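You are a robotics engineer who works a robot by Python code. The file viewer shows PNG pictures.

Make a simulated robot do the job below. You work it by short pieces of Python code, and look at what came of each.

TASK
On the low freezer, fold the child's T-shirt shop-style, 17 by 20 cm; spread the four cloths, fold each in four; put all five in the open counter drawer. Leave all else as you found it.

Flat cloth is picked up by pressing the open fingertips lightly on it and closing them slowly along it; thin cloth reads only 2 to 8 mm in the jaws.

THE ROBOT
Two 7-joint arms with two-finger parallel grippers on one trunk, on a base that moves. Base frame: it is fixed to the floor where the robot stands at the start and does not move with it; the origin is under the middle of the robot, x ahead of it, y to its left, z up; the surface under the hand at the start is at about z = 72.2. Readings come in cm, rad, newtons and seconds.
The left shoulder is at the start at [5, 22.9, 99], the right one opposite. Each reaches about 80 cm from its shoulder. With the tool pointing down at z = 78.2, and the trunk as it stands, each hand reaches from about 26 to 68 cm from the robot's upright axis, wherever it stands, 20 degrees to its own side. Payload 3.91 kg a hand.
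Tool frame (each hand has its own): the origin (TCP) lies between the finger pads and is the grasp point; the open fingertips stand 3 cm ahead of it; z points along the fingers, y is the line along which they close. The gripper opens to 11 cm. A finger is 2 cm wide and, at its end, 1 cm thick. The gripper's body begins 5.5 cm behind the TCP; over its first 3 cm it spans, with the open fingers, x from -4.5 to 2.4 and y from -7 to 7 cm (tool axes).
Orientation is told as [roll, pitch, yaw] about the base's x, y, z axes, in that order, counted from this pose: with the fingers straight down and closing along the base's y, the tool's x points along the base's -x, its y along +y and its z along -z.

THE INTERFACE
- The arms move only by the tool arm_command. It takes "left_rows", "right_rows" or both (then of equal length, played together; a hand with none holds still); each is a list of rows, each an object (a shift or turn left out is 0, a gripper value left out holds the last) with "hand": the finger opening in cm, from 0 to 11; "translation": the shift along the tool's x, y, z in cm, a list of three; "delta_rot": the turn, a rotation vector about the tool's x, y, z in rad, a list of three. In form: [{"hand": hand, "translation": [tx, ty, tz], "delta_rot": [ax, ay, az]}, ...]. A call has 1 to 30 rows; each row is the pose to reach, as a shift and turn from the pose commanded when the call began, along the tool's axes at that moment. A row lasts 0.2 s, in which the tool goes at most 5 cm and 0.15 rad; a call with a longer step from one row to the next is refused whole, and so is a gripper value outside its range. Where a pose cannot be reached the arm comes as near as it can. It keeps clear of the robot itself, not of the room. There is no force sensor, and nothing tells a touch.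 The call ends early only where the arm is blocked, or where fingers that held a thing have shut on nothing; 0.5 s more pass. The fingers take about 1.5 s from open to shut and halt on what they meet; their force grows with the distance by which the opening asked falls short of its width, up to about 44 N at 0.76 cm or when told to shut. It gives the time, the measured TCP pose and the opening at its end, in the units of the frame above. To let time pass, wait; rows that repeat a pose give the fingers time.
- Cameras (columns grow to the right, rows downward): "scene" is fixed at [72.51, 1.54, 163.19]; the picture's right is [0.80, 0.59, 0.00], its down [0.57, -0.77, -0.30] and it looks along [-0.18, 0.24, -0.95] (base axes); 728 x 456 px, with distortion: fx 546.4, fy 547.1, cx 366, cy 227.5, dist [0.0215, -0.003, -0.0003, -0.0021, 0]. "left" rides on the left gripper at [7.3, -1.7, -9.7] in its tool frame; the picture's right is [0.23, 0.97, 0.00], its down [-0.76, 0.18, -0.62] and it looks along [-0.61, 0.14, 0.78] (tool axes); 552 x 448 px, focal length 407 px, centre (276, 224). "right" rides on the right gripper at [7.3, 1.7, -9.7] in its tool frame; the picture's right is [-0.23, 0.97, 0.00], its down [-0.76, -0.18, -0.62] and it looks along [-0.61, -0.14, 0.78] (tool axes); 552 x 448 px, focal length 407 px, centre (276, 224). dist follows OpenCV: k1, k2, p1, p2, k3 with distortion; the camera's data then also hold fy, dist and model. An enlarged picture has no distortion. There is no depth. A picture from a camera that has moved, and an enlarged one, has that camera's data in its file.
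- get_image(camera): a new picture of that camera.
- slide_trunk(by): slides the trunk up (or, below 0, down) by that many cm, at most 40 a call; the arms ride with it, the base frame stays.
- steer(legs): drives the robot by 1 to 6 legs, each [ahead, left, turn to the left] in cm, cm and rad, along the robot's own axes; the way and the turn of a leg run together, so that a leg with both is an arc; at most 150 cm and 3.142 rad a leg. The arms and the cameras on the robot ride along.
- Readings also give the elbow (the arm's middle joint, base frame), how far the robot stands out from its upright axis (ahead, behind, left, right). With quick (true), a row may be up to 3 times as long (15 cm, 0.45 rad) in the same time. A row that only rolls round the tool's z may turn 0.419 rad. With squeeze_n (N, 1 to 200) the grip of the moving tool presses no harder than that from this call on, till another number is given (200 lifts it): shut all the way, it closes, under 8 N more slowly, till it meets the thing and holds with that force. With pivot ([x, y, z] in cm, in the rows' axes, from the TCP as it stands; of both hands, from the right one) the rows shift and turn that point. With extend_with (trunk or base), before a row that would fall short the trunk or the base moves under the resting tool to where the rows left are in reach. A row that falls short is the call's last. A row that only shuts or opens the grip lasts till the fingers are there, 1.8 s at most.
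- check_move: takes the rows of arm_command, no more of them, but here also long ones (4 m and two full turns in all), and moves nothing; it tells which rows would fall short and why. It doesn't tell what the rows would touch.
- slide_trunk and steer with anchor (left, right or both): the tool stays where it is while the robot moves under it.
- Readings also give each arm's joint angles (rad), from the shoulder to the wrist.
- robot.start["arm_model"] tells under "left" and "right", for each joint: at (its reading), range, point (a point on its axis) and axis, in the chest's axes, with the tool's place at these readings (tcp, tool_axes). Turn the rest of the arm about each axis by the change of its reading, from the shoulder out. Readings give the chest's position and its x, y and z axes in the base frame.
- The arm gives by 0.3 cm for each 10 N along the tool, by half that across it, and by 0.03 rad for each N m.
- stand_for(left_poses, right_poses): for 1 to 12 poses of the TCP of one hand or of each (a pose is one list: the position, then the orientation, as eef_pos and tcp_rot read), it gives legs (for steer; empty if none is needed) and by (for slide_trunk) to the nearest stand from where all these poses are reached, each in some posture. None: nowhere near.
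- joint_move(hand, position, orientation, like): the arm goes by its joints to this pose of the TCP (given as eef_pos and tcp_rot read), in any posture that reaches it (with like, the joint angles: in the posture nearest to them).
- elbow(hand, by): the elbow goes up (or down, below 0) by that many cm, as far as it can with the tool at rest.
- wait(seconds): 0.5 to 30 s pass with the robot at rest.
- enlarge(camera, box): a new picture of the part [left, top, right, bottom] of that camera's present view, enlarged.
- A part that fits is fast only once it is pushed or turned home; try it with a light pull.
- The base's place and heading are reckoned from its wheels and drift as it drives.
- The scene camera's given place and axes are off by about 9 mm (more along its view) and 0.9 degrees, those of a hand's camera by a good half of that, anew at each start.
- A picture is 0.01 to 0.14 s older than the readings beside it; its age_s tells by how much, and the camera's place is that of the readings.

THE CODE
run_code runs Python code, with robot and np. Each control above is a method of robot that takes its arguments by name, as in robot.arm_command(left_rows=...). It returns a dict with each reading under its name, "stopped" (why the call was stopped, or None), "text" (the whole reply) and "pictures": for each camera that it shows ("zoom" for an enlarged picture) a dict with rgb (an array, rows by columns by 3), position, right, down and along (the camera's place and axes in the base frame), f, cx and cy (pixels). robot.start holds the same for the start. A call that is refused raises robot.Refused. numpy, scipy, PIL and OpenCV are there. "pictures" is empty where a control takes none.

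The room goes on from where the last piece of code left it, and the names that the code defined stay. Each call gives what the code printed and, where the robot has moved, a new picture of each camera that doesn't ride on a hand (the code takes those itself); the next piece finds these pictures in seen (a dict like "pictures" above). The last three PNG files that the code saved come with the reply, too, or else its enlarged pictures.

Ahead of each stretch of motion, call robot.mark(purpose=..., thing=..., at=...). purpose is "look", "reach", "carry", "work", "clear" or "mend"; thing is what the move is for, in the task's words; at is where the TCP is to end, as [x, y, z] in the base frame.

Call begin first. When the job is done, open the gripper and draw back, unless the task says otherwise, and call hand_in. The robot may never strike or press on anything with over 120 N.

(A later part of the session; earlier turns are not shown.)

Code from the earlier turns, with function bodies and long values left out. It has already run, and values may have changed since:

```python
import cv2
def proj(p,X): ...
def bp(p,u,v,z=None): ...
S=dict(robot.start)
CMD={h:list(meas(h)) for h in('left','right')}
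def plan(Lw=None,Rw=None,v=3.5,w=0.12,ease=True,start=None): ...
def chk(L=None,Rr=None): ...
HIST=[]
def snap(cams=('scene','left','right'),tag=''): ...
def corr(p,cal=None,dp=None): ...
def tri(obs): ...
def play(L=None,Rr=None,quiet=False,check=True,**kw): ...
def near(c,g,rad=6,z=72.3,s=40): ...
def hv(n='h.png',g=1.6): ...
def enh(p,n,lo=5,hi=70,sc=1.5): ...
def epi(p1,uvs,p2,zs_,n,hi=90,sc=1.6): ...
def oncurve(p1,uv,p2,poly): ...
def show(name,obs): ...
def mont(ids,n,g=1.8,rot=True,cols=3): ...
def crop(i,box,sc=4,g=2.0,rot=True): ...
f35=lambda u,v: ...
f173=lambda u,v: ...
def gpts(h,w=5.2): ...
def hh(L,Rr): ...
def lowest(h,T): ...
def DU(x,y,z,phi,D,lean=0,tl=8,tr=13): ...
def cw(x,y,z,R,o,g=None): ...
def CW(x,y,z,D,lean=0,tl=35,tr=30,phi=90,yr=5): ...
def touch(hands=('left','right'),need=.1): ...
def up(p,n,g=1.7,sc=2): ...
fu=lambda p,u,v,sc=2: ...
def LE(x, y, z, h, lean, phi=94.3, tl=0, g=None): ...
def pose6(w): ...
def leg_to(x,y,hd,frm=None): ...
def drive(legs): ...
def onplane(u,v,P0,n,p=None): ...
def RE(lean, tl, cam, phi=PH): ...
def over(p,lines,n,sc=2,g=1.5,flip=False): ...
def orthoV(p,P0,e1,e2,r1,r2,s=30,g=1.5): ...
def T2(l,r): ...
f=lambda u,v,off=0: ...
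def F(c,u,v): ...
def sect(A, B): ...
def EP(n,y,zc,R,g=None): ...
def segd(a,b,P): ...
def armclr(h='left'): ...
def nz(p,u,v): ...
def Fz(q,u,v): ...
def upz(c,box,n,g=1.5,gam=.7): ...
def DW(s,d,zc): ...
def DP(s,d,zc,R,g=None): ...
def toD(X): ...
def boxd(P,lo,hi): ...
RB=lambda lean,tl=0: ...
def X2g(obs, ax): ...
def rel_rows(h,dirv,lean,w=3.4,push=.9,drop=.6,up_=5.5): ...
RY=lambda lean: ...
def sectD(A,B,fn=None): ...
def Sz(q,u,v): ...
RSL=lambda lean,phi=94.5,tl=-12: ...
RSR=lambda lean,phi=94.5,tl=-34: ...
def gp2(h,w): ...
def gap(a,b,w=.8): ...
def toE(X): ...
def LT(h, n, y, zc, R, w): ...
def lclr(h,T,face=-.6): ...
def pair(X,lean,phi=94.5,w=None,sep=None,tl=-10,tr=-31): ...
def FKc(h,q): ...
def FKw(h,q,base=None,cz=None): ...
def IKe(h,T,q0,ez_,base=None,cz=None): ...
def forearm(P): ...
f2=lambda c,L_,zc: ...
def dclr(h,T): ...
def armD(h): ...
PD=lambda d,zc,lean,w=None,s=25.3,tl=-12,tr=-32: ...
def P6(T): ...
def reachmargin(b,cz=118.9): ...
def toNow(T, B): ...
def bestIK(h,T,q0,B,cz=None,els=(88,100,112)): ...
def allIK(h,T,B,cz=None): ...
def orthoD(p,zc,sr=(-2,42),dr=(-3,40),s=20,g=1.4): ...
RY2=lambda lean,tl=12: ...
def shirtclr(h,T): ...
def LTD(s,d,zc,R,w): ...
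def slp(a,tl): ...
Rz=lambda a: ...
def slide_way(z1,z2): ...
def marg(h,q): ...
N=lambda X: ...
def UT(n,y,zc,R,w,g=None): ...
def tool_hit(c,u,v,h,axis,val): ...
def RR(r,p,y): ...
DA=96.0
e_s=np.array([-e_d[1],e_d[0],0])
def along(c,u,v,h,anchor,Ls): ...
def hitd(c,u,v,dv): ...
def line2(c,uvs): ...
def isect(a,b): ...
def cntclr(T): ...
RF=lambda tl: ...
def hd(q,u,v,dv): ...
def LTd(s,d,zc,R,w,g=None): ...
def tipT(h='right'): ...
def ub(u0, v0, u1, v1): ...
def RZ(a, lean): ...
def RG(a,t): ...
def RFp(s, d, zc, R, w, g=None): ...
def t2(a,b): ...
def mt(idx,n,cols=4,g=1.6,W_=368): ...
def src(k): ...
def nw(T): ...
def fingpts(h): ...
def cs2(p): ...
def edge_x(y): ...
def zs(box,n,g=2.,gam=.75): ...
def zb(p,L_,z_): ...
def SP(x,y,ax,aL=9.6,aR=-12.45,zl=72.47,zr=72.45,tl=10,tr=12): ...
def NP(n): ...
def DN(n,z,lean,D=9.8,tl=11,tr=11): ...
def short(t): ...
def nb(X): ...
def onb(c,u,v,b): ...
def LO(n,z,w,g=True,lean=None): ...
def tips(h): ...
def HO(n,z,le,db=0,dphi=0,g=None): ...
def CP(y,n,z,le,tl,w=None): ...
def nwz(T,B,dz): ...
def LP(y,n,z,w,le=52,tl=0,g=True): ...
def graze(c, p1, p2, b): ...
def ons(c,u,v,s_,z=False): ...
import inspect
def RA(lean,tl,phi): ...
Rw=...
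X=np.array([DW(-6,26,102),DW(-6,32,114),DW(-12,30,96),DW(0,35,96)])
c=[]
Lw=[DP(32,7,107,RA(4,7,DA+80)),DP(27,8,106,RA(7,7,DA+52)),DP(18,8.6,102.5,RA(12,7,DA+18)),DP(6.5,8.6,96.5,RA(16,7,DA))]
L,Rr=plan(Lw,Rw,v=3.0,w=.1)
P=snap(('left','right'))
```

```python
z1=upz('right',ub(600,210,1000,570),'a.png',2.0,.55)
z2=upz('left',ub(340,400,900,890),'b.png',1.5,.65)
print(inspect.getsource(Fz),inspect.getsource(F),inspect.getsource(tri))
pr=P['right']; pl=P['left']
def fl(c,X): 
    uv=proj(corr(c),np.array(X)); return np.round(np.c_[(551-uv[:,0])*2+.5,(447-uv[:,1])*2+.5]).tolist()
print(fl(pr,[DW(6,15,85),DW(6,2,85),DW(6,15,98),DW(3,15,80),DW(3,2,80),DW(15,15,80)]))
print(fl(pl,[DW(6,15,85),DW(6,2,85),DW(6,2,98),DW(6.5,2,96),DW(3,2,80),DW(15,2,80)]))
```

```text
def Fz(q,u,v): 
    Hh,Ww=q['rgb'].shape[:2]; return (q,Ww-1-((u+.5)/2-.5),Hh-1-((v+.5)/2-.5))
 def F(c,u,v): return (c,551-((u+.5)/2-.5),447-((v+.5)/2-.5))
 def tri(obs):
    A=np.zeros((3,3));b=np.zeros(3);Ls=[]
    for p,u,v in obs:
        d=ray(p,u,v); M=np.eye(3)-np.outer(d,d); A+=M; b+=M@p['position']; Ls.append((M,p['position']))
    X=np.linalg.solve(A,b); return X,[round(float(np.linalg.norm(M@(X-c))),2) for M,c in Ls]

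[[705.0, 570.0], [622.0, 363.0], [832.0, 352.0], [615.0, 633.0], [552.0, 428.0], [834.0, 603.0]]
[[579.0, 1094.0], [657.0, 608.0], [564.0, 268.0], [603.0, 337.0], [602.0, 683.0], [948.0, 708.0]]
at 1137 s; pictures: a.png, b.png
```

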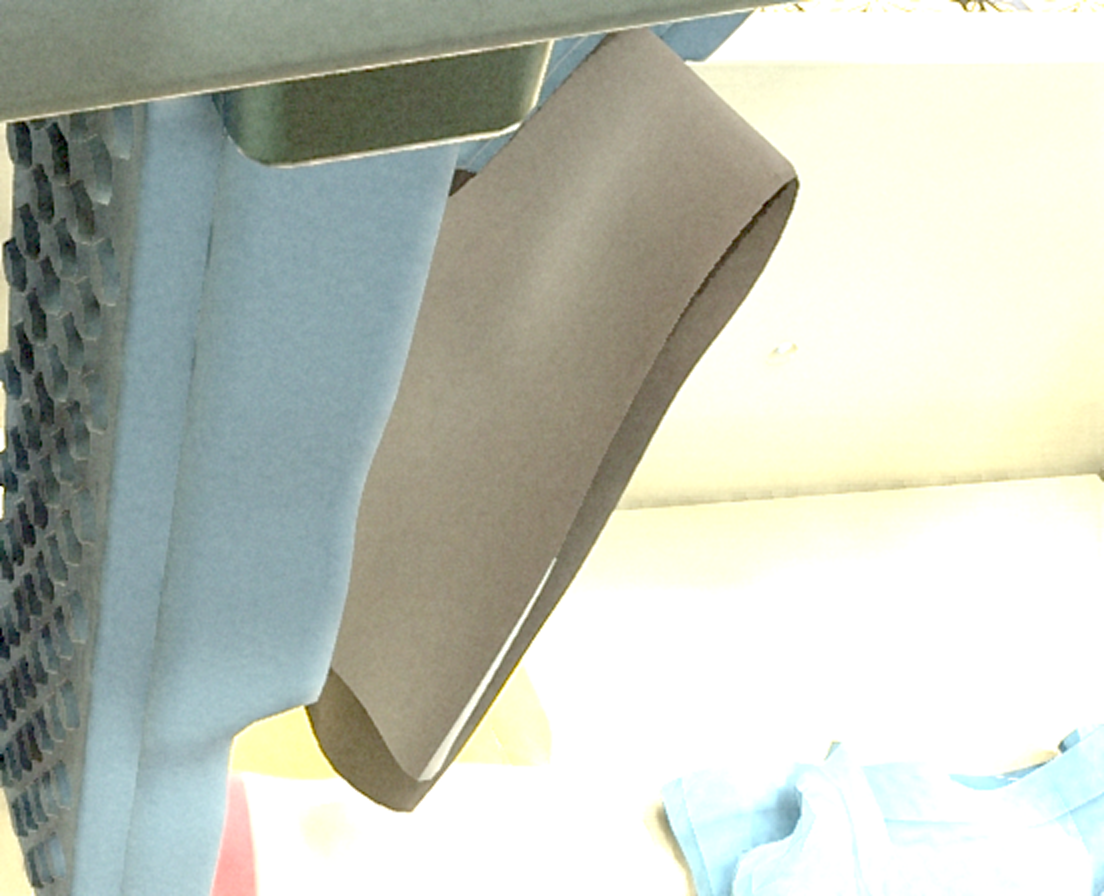

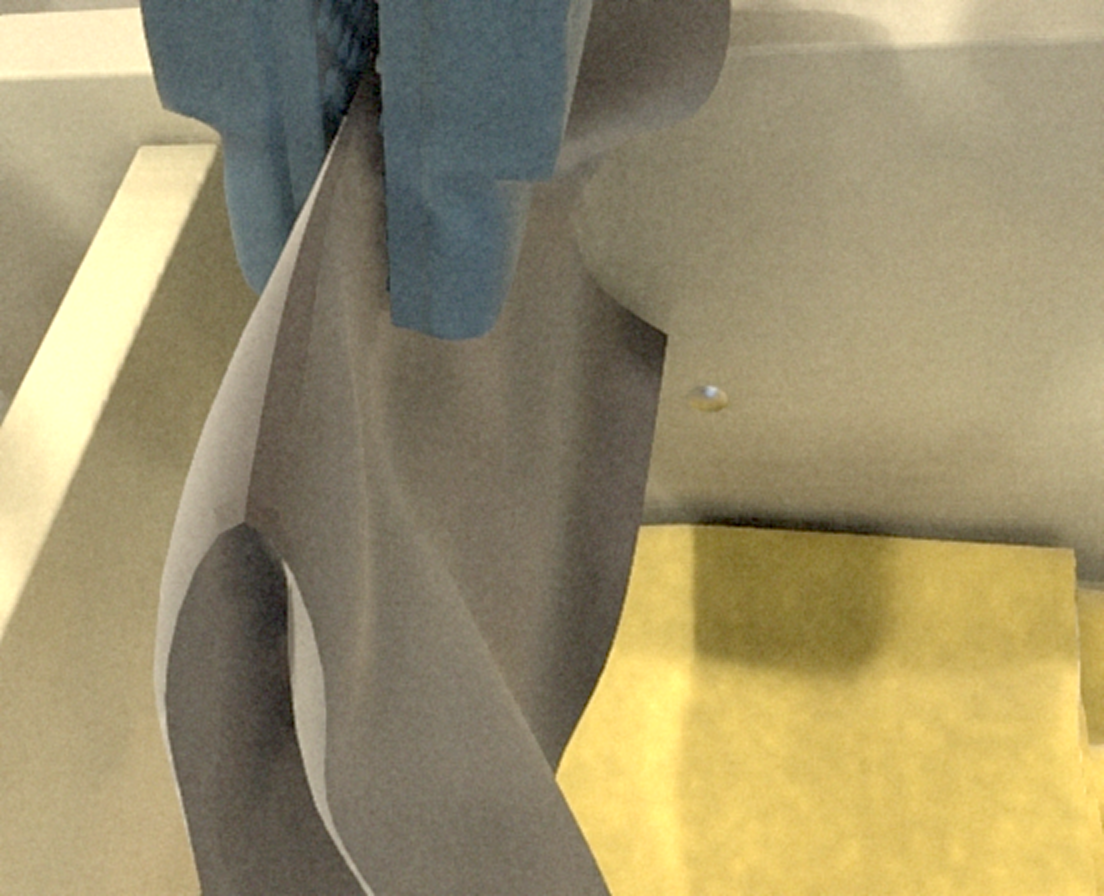

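```python
cr=corr(pr); cl=corr(pl)
for z_ in(84,85,86,87): print(z_,f2(cr,[(740,538),(700,500)],z_),f2(cl,[(688,585)],z_))
for z_ in(96,97,98): print(z_,f2(cr,[(897,278)],z_),f2(cl,[(715,292),(715,455)],z_))
print('yellow',f2(cl,[(680,688),(908,701),(935,727),(955,812),(975,890)],79.3), f2(cl,[(940,722),(1100,731)],77.9))
print('striped',f2(cr,[(685,525),(810,520),(835,530),(855,640),(928,770),(932,797)],79.8))
print('shirt',f2(cr,[(846,528),(915,512),(1040,495)],80), 'corner',f2(cr,[(1022,402)],77.9))
print(tipT('left'))
```

```text
84 [[8.91, 12.99], [7.72, 10.62]] [[6.69, 0.27]]
85 [[8.27, 13.6], [7.12, 11.3]] [[6.91, 1.03]]
86 [[7.64, 14.2], [6.53, 11.99]] [[7.13, 1.78]]
87 [[7.0, 14.81], [5.93, 12.68]] [[7.35, 2.54]]
96 [[13.19, 8.84]] [[9.06, 0.46], [9.53, 6.21]]
97 [[11.89, 10.09]] [[9.3, 2.02], [9.74, 7.25]]
98 [[10.59, 11.34]] [[9.55, 3.58], [9.94, 8.29]]
yellow [[5.86, 1.56], [13.83, 1.44], [14.6, 2.35], [14.9, 5.19], [15.19, 7.43]] [[14.92, 1.37], [19.82, 1.25]]
striped [[8.75, 9.26], [16.23, 9.77], [17.44, 10.58], [15.29, 17.06], [15.65, 23.64], [15.18, 24.75]]
shirt [[18.01, 10.65], [22.96, 10.09], [32.28, 9.82]] corner [[39.28, 0.48]]
[ 6.66  8.61 96.4 ]
at 1137 s; pictures: none, as the robot has not moved
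```

```python
Lw=[DP(4.6,9.3,94.8,RY2(21,7)),DP(3.7,9.6,92.8,RY2(26,7))]
Rw=[DP(-5.3,24,102,RY2(-4,0)),DP(-4.8,24,102,RY2(1,0))]
L,Rr=plan(Lw,Rw,v=1.2,w=.07); print(len(L),dclr('left',L).min(0),dclr('right',Rr).min(0),hh(L,Rr).min(),short(chk(L,Rr)))
if dclr('left',L).min()>.8 and hh(L,Rr).min()>3:
    play(L,Rr); print(armD('left'))
    P=snap(('left','right')); up(P['right'],'a.png',1.6); up(P['left'],'b.png')
    z1=upz('right',ub(700,210,1102,660),'c.png',1.5,.6)
```

```text
5 [ 7.5  3.7 24.2  8.9 14.1] [24.  11.8 40.2  6.5 23.8] 6.5 OK
  left pos [-15.39  52.07  95.44] rpy [ 26.1  -6.  -87.1] w 0.34 err [-0.02 -0.05  0.01] aerr 0.005 elb [-49.99, 39.48, 117.5]
  right pos [ -7.16  67.11 104.98] rpy [  1.    0.  -83.9] w 1.04 err [0.   0.01 0.03] aerr 0.002 elb [9.1, 42.2, 126.7]
  t 1138.7 chest [-21.34, 6.15, 118.48] base [-21.7, 6.04, 1.666]
[23.2 25.7 26.1 22.9]
at 1139 s; pictures: scene, a.png, b.png, c.png
```

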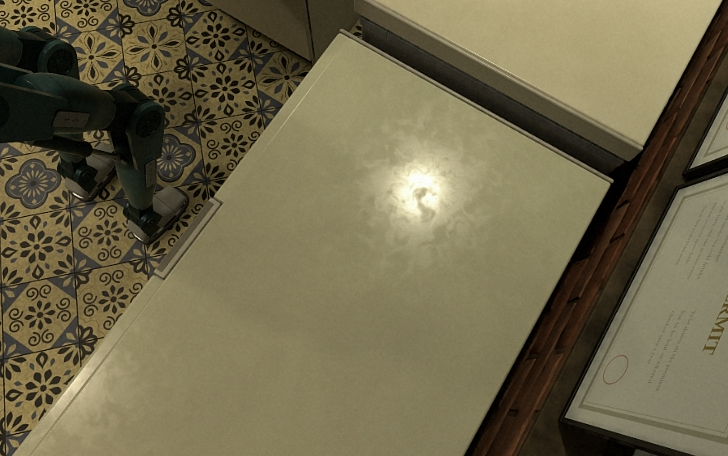

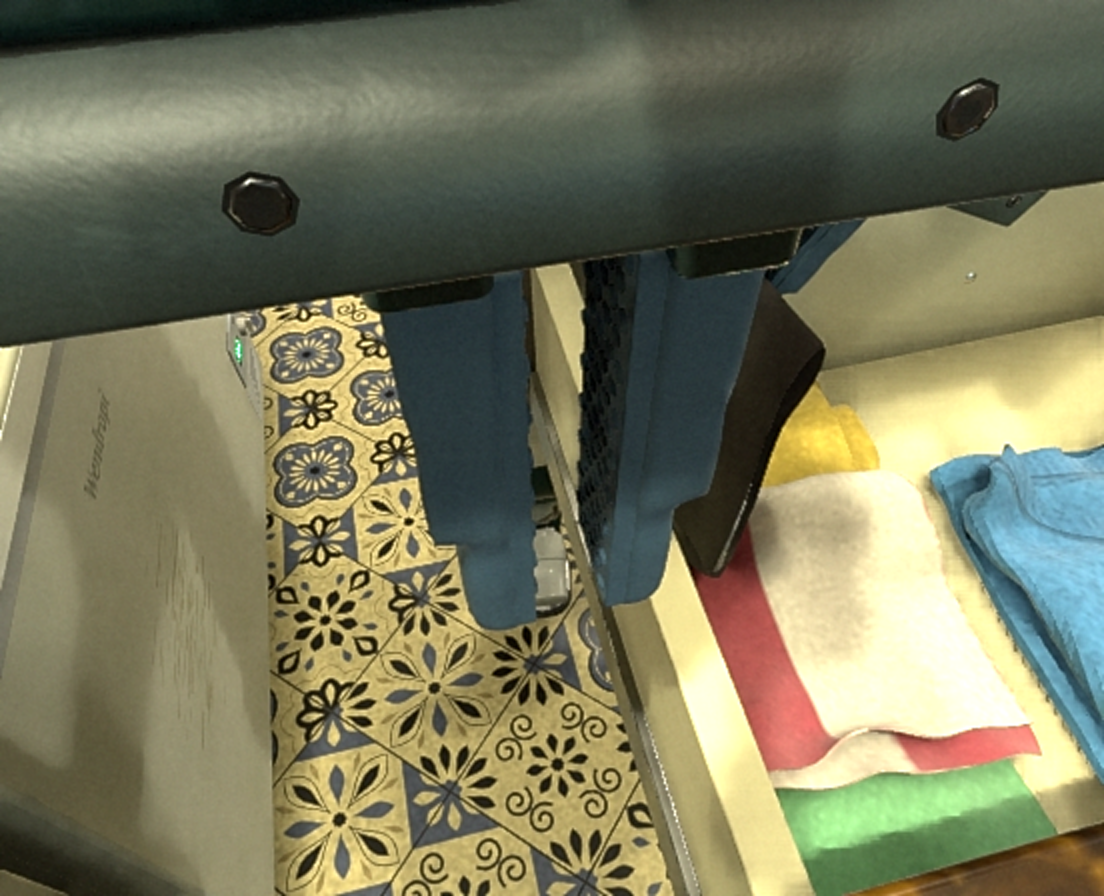

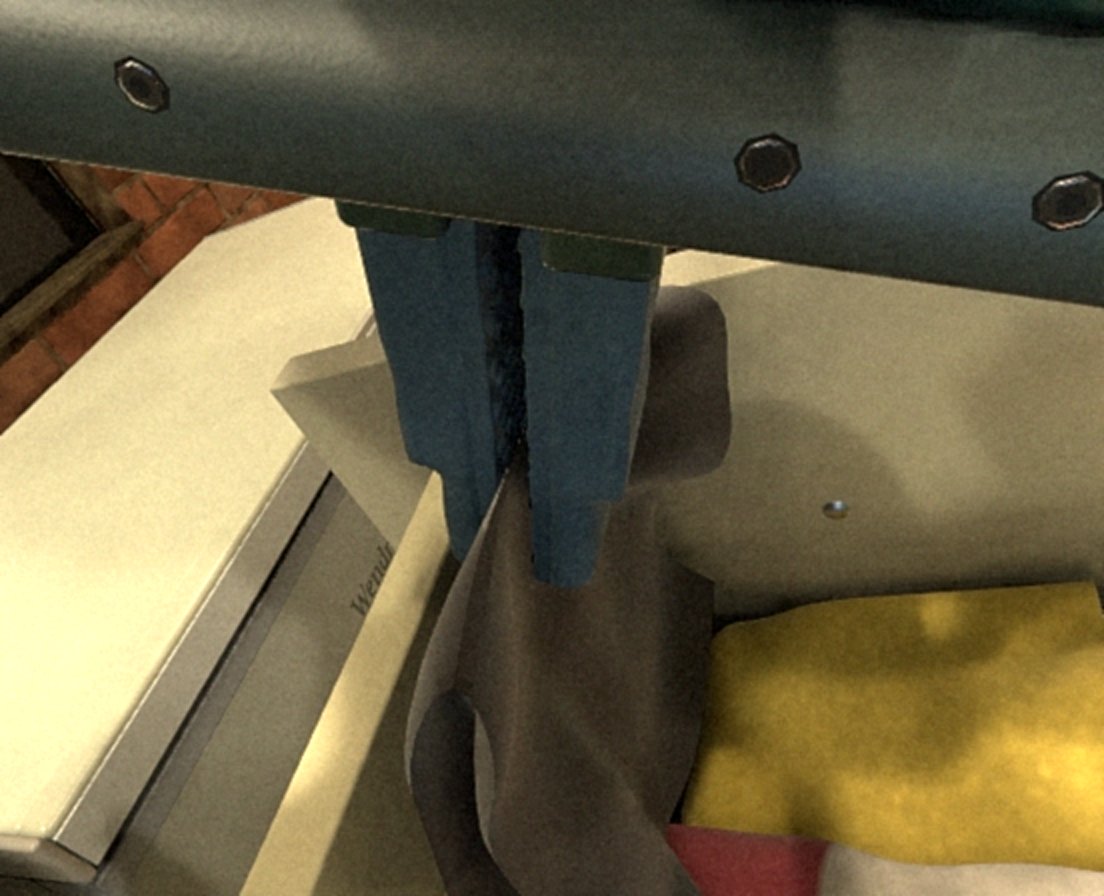

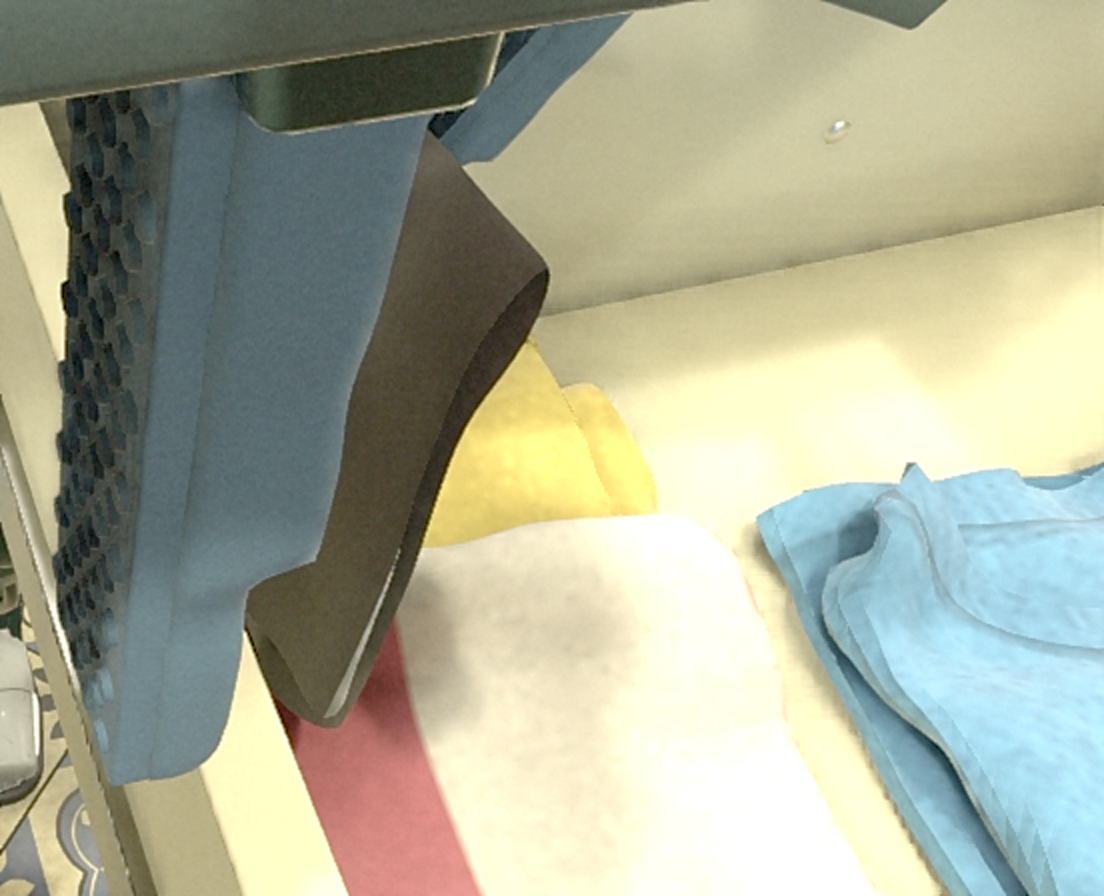

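```python
cr=corr(P['right']); cl=corr(P['left'])
print([f2(cr,[(715,575)],z_) for z_ in(81,82)],[f2(cl,[(713,582)],z_) for z_ in(81,82,83)])
Lw=[DP(4.6,9.6,91.5,RY2(28,7)),DP(6.1,9.6,90.0,RY2(30,7)),DP(8.2,9.6,87.8,RY2(31,7))]
L,_=plan(Lw,None,v=1.1,w=.07); print(len(L),dclr('left',L).min(0),short(chk(L,None)))
if dclr('left',L).min()>.8:
    play(L,None); print(armD('left'))
    P=snap(('left','right')); up(P['left'],'b.png',1.9)
    z1=upz('right',ub(640,210,1102,660),'c.png',1.5,.6)
```

```text
[[[4.7, 14.27]], [[4.36, 14.78]]] [[[2.89, 1.59]], [[3.26, 2.39]], [[3.62, 3.19]]]
8 [ 5.1  3.4 16.9  7.5  9. ] OK
  left pos [-20.12  51.6   90.34] rpy [ 30.9  -6.1 -87.7] w 0.34 err [-0.05 -0.02  0.03] aerr 0.006 elb [-54.89, 37.91, 113.89]
  right pos [ -7.15  67.11 104.95] rpy [  1.   -0.1 -83.9] w 1.04 err [0.01 0.01 0.  ] aerr 0.003 elb [9.0, 42.1, 126.9]
  t 1140.9 chest [-21.33, 6.14, 118.52] base [-21.7, 6.04, 1.666]
[18.3 25.2 20.4 19. ]
at 1141 s; pictures: scene, b.png, c.png
```

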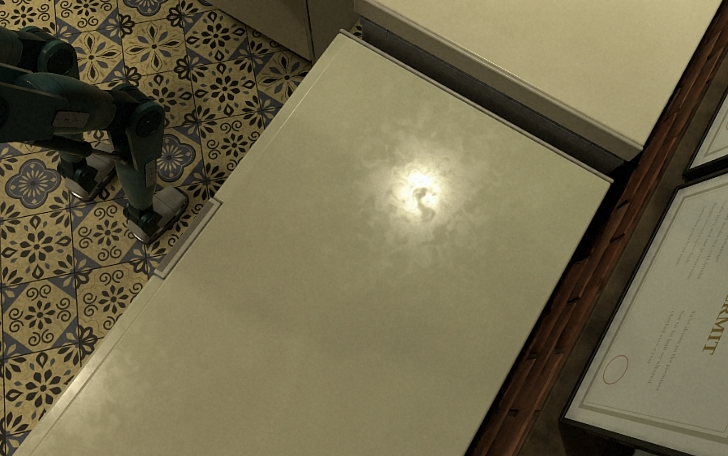

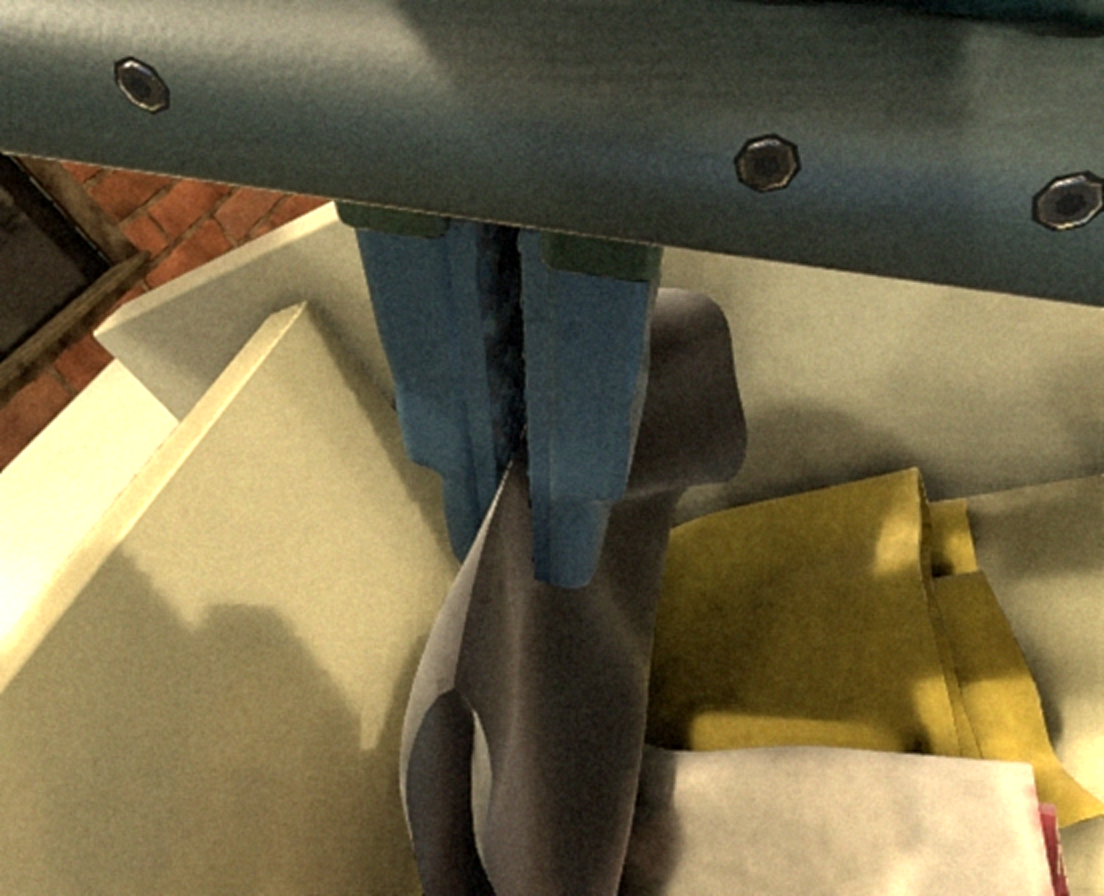

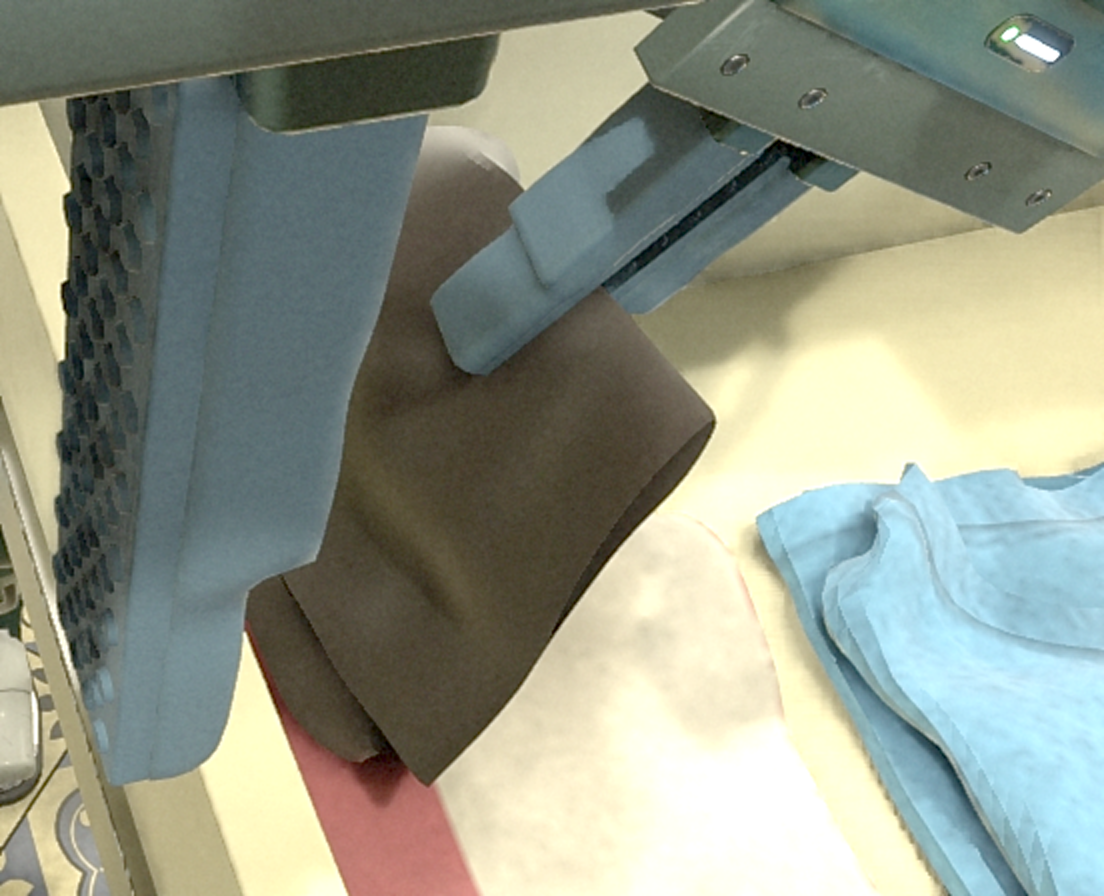

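```python
z1=upz('right',ub(680,480,830,620),'c.png',2.0,.6)
```

```text
at 1141 s; pictures: c.png
```

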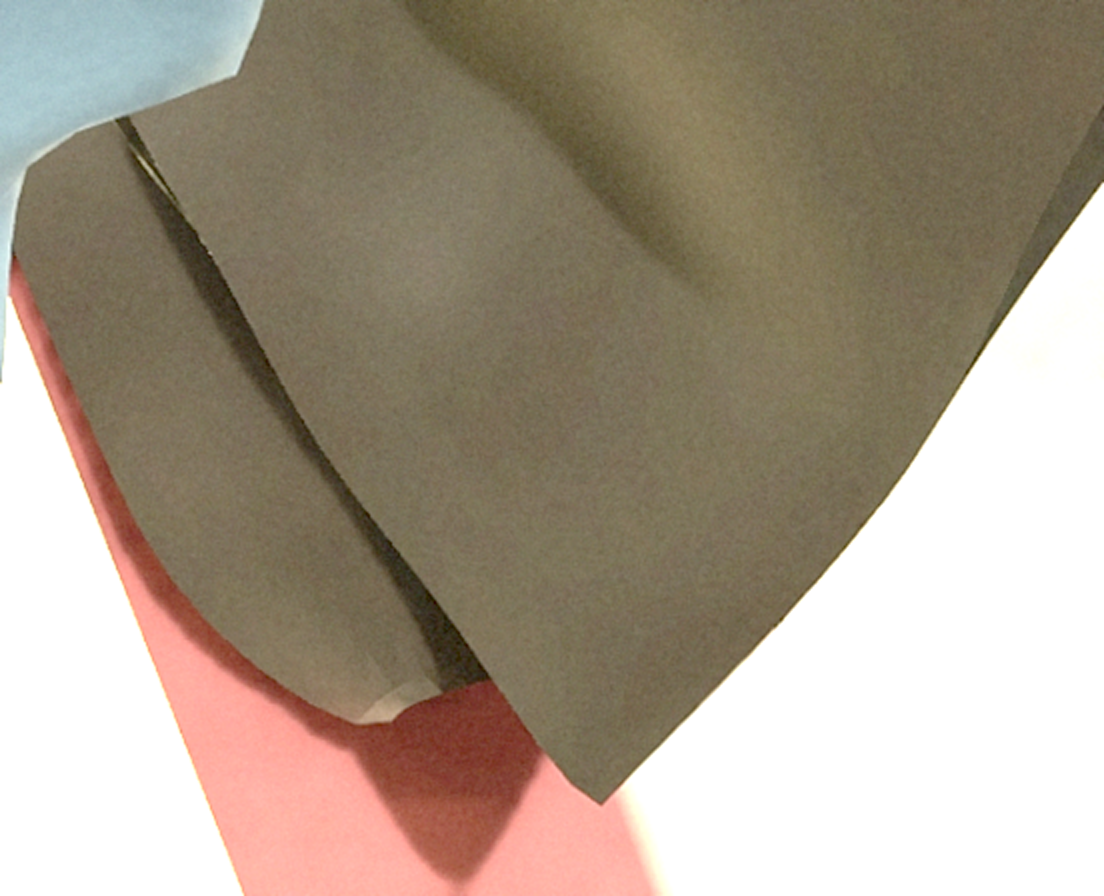

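```python
Lw=[DP(10.6,9.6,85.5,RY2(33,7)),DP(12.9,9.6,83.4,RY2(35,7))]
L,_=plan(Lw,None,v=1.2,w=.07); print(len(L),dclr('left',L).min(0),shirtclr('left',L).min(),short(chk(L,None)))
if dclr('left',L).min()>.8:
    play(L,None); print(armD('left'))
    P=snap(('left','right')); up(P['left'],'b.png',1.9)
    z1=upz('right',ub(640,240,1062,640),'c.png',1.6,.6)
```

```text
7 [ 5.1  6.8 10.6  7.3  4.5] 3.7 OK
  left pos [-24.93  51.16  85.76] rpy [ 35.2  -5.6 -87.9] w 0.34 err [-0.01  0.05 -0.04] aerr 0.003 elb [-58.91, 35.38, 110.69]
  right pos [ -7.15  67.11 104.95] rpy [  1.   -0.1 -83.9] w 1.04 err [0.01 0.01 0.  ] aerr 0.003 elb [9.0, 42.1, 126.9]
  t 1142.7 chest [-21.36, 6.14, 118.43] base [-21.7, 6.04, 1.666]
[13.9 27.6 14.4 16.7]
at 1143 s; pictures: scene, b.png, c.png
```

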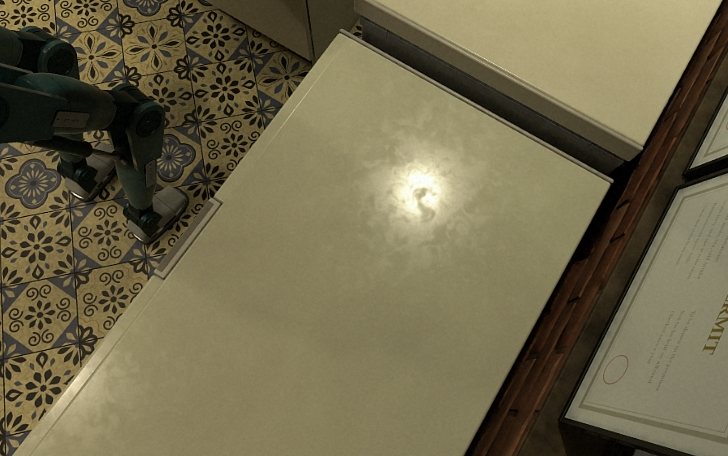

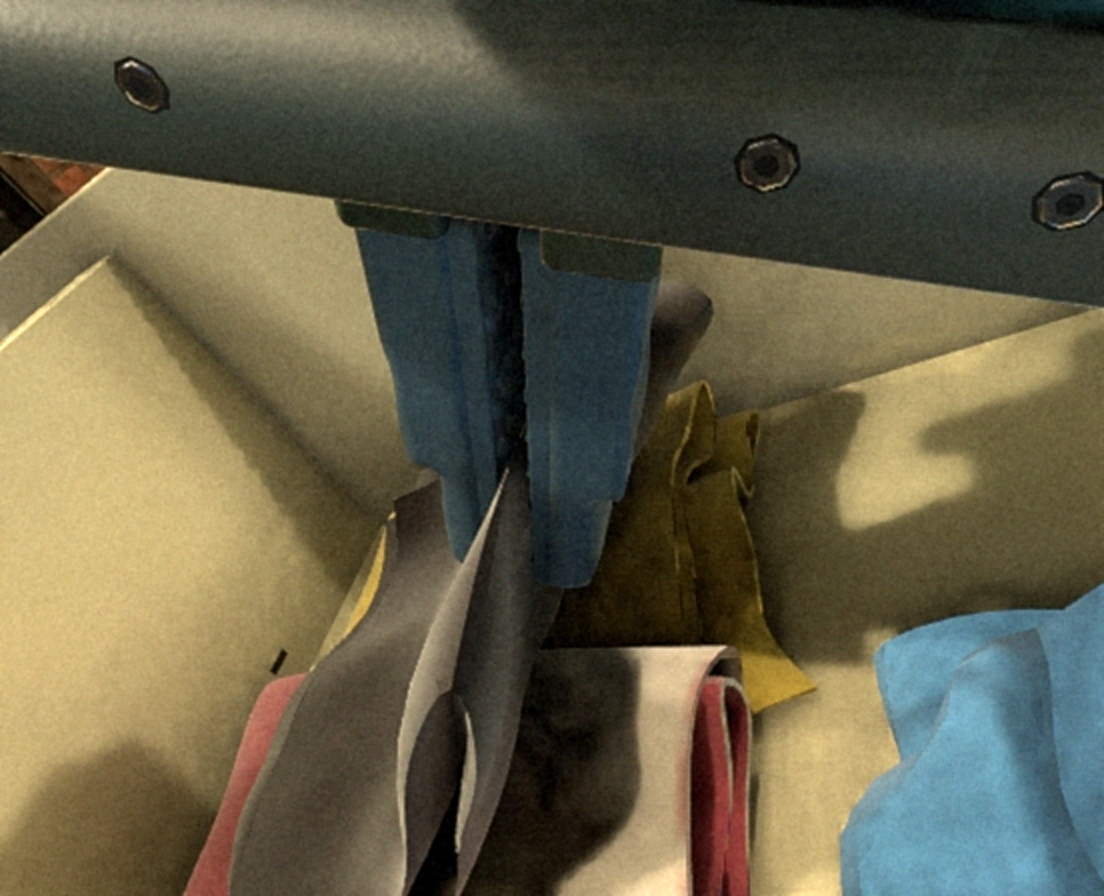

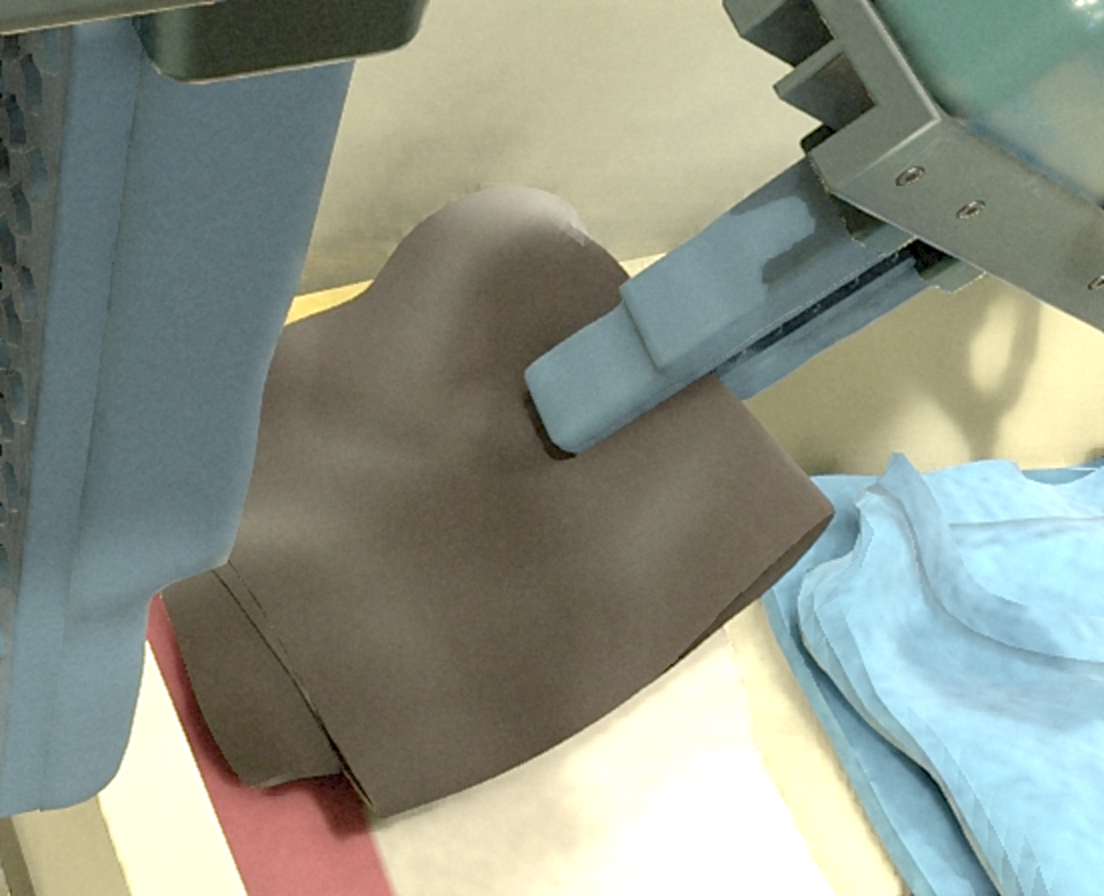

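```python
zz_=corr(z1); cl=corr(P['left'])
g2=lambda c,L_,zc:[np.round(toD(bp(*Fz(c,u,v),zc))[:2],2).tolist() for u,v in L_]
print('near tail',g2(zz_,[(250,785),(378,815),(165,595),(228,565)],80.8))
print('spine near',[g2(zz_,[(833,512)],z_) for z_ in(83,84,85)])
print('far edge',g2(zz_,[(288,325),(365,292)],80.2))
print('left cam tail',f2(cl,[(395,500),(440,478),(385,580),(310,675),(235,860)],80.5))
print('striped spine',[f2(cl,[(560,648),(735,648),(690,800),(750,720)],z_) for z_ in(80,81)])
print('shirt',f2(cl,[(878,650),(845,830)],79), f2(cl,[(1038,630)],81))
z2=upz('left',ub(560,250,860,560),'a.png',1.8,.6)
z3=upz('right',ub(760,300,920,420),'b.png',1.4,.6)
print(tipT('left'))
```

```text
near tail [[4.57, 15.03], [6.85, 16.29], [4.41, 10.14], [6.04, 9.7]]
spine near [[[18.15, 12.86]], [[17.37, 13.44]], [[16.58, 14.03]]]
far edge [[10.29, 2.65], [12.62, 2.04]]
left cam tail [[3.7, 3.49], [5.44, 3.11], [5.03, 6.9], [3.73, 9.69], [4.28, 14.3]]
striped spine [[[11.33, 9.71], [15.38, 10.34], [14.81, 13.11], [15.76, 11.79]], [[12.19, 10.5], [15.9, 11.06], [15.37, 13.6], [16.24, 12.4]]]
shirt [[17.6, 10.07], [16.95, 13.18]] [[20.3, 11.46]]
[13.05  9.66 83.26]
at 1143 s; pictures: a.png, b.png
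```

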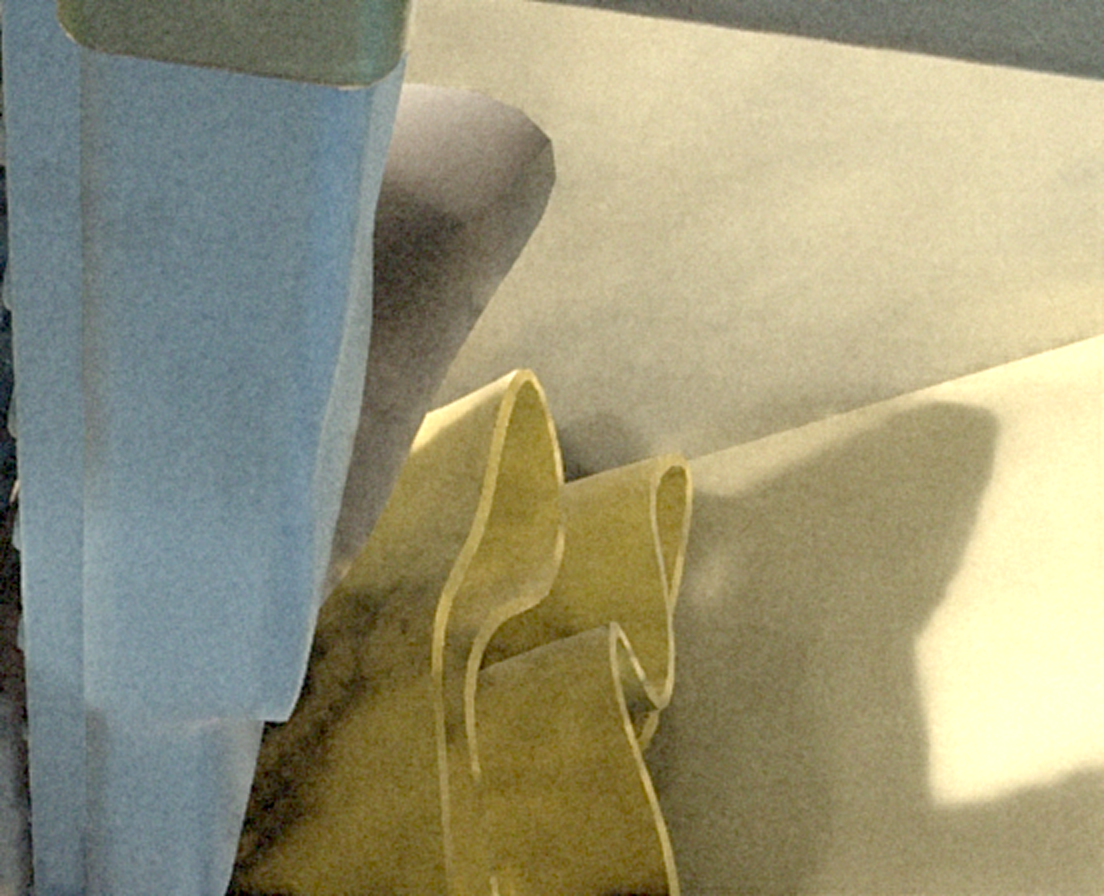

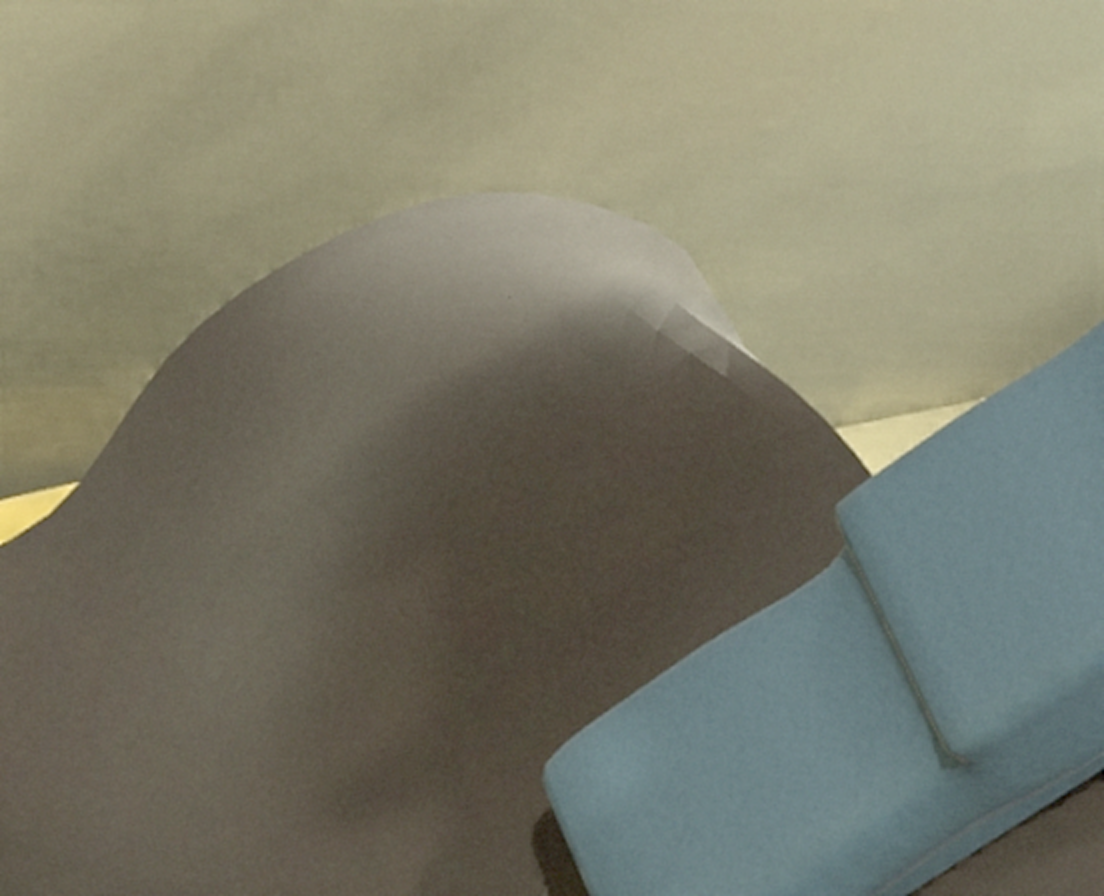

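```python
Lw=[DP(14.2,9.6,82.3,RY2(37,7)),DP(15.3,9.6,81.4,RY2(39,7))]
L,_=plan(Lw,None,v=.9,w=.07); print(len(L),dclr('left',L).min(0),shirtclr('left',L).min(),short(chk(L,None)))
if dclr('left',L).min()>.8 and shirtclr('left',L).min()>.8:
    play(L,None); print(armD('left'))
    P=snap(('left','right')); up(P['left'],'b.png',1.9)
    z1=upz('right',ub(640,240,1062,640),'c.png',1.6,.6)
```

```text
5 [ 5.1 11.6  6.7  7.3  2.4] 0.8 OK
at 1143 s; pictures: scene
```

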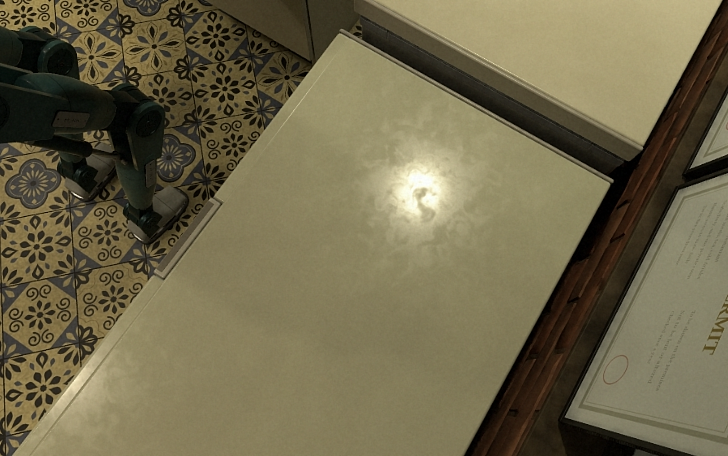

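```python
for ln in(28,32,35):
    w_=DP(15.2,9.5,81.5,RY2(ln,7)); old=CMD['left']; CMD['left']=[w_[0],w_[1]]
    T=rel_rows('left',e_s,ln,w=2.8,push=.7,drop=.2); CMD['left']=old
    print(ln,shirtclr('left',[w_]),shirtclr('left',T),dclr('left',T).min(0))
G=toD(gpts('left',.8)@RY2(39,7).T+DP(15.3,9.6,81.4,RY2(39,7))[0]); dd=boxd(G,(17.8,11.5,77),(34.5,29,81.3)); print(G[dd.argmin()])
```

```text
28 [1.2] [1.  1.  1.  1.  1.  1.3 2.8 4.8] [ 5.  12.9  7.2  7.4  2.5]
32 [1.1] [0.9 1.  1.  1.  1.  1.3 2.7 4.8] [ 5.  13.7  6.4  7.4  2.4]
35 [1.1] [0.9 0.9 0.9 1.  1.  1.2 2.7 4.7] [ 5.  13.9  6.   7.4  2.4]
[17.52236259 10.79850534 81.60196407]
at 1143 s; pictures: none, as the robot has not moved
```

```python
Lw=[DP(14.2,9.55,82.3,RY2(35,7)),DP(15.2,9.5,81.5,RY2(35,7))]
L,_=plan(Lw,None,v=.9,w=.07); print(len(L),dclr('left',L).min(0),shirtclr('left',L).min())
play(L,None); print(armD('left'))
P=snap(('left','right')); up(P['left'],'b.png',1.9)
z1=upz('right',ub(640,240,1062,640),'c.png',1.6,.6)
```

```text
5 [ 5.  11.5  8.2  7.3  2.6] 1.1
  left pos [-27.23  50.74  83.87] rpy [ 35.2  -5.5 -87.8] w 0.34 err [-0.04 -0.03 -0.03] aerr 0.006 elb [-60.3, 34.31, 109.71]
  right pos [ -7.15  67.11 104.95] rpy [  1.   -0.1 -83.9] w 1.04 err [0.01 0.01 0.  ] aerr 0.003 elb [9.0, 42.1, 126.9]
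  t 1144.2 chest [-21.36, 6.13, 118.43] base [-21.7, 6.04, 1.666]
[12.3 29.1 12.1 16.5]
at 1144 s; pictures: scene, b.png, c.png
```

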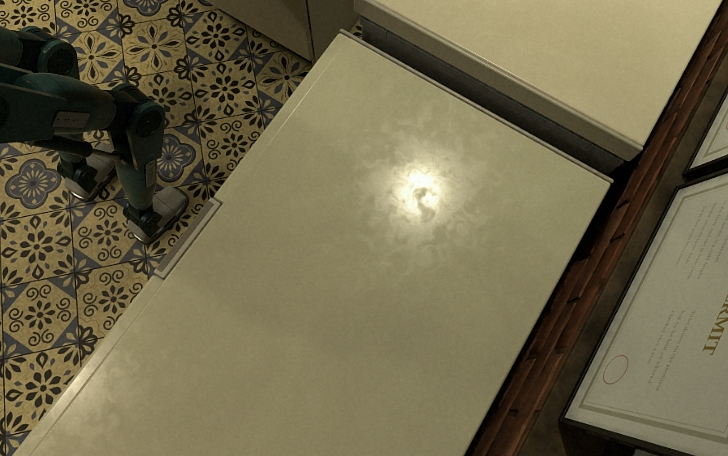

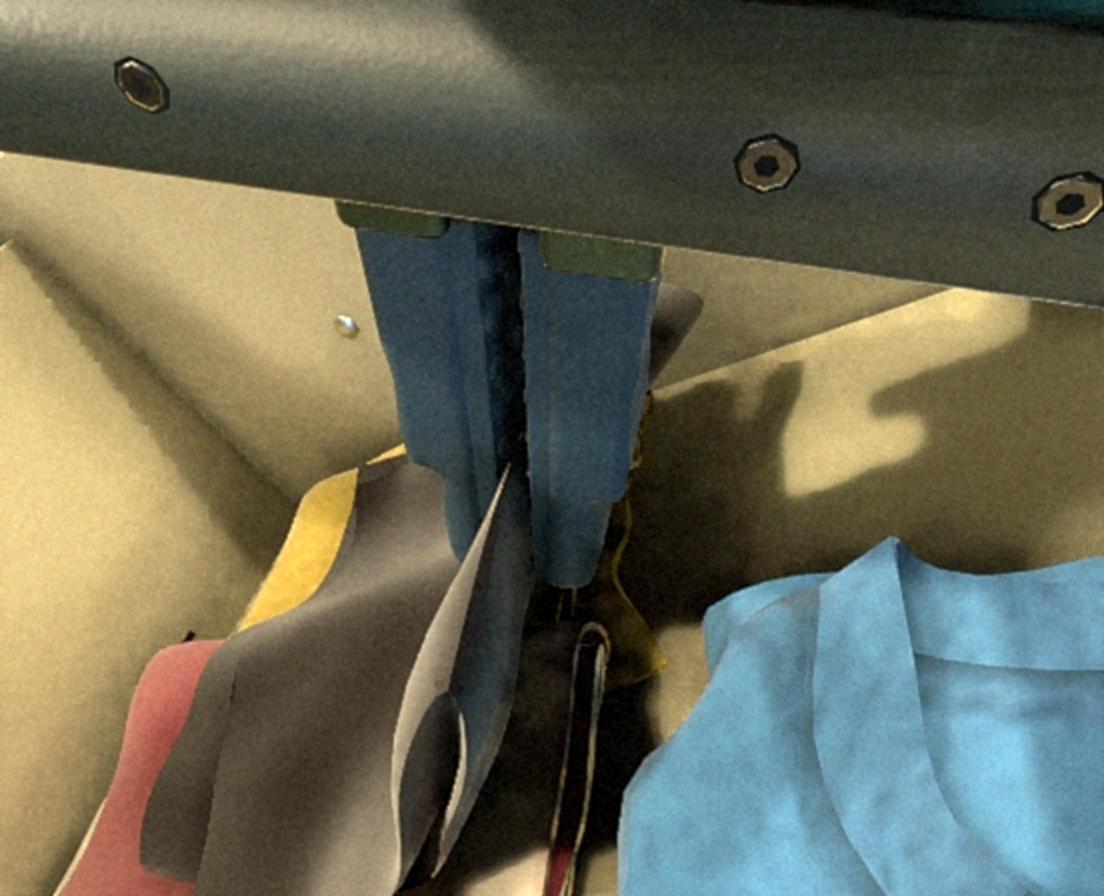

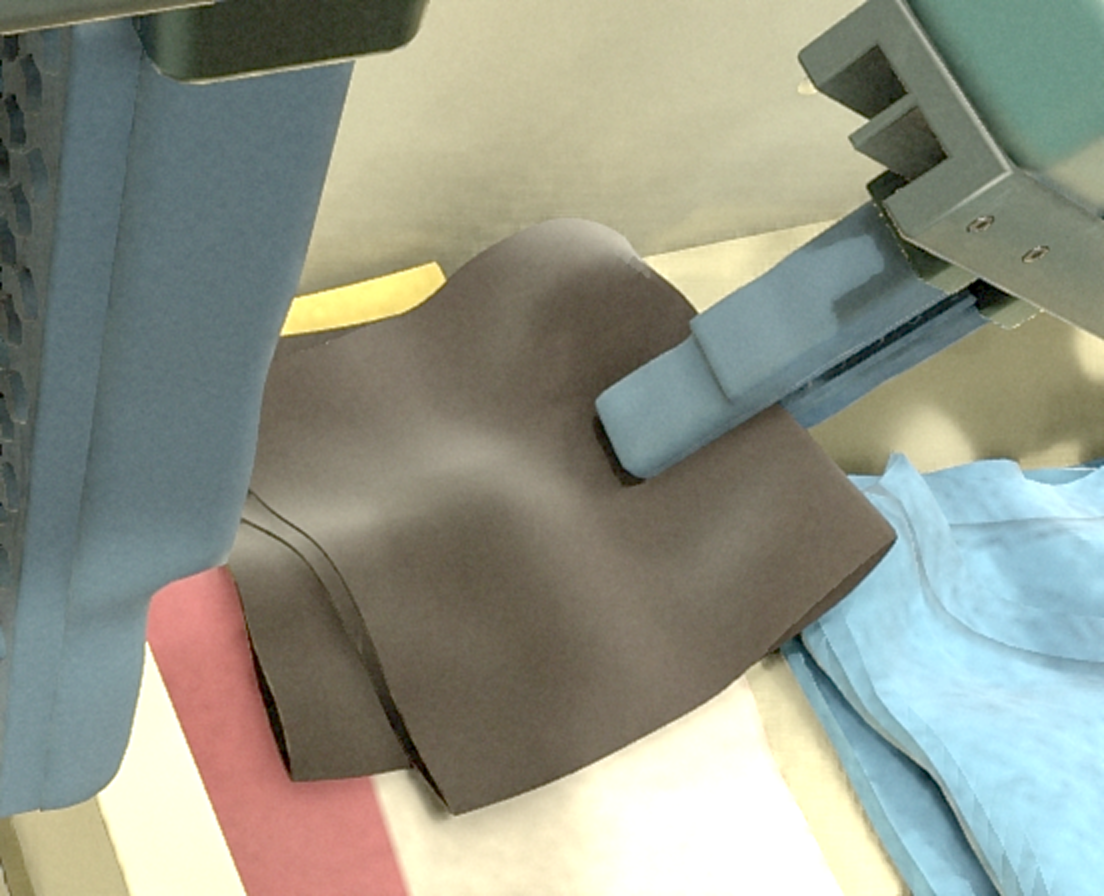

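```python
T=rel_rows('left',e_s,35,w=2.8,push=.8,drop=.2,up_=6)
print(shirtclr('left',T),dclr('left',T).min(0),short(chk(T,None)))
robot.mark(purpose='clear',thing='brown cloth',at=[float(x) for x in T[-1][0]])
play(T,None); print(armD('left'))
P=snap(('left','right')); up(P['left'],'b.png',1.7)
z1=upz('right',ub(640,240,1062,640),'c.png',1.5,.6)
```

```text
[0.9 0.9 0.9 1.  1.  1.2 2.7 5.2] [ 5.  13.9  5.8  7.4  2.4] OK
  left pos [-29.91  50.48  90.36] rpy [ 35.1  -5.5 -87.8] w 2.84 err [-0.06 -0.01 -0.03] aerr 0.006 elb [-63.4, 33.2, 113.7]
  right pos [ -7.15  67.11 104.94] rpy [  1.   -0.1 -83.9] w 1.04 err [ 0.01  0.01 -0.01] aerr 0.003 elb [9.0, 42.1, 126.9]
  t 1146.3 chest [-21.34, 6.16, 118.53] base [-21.7, 6.04, 1.666]
[17.3 34.1 16.9 18.8]
at 1146 s; pictures: scene, b.png, c.png
```

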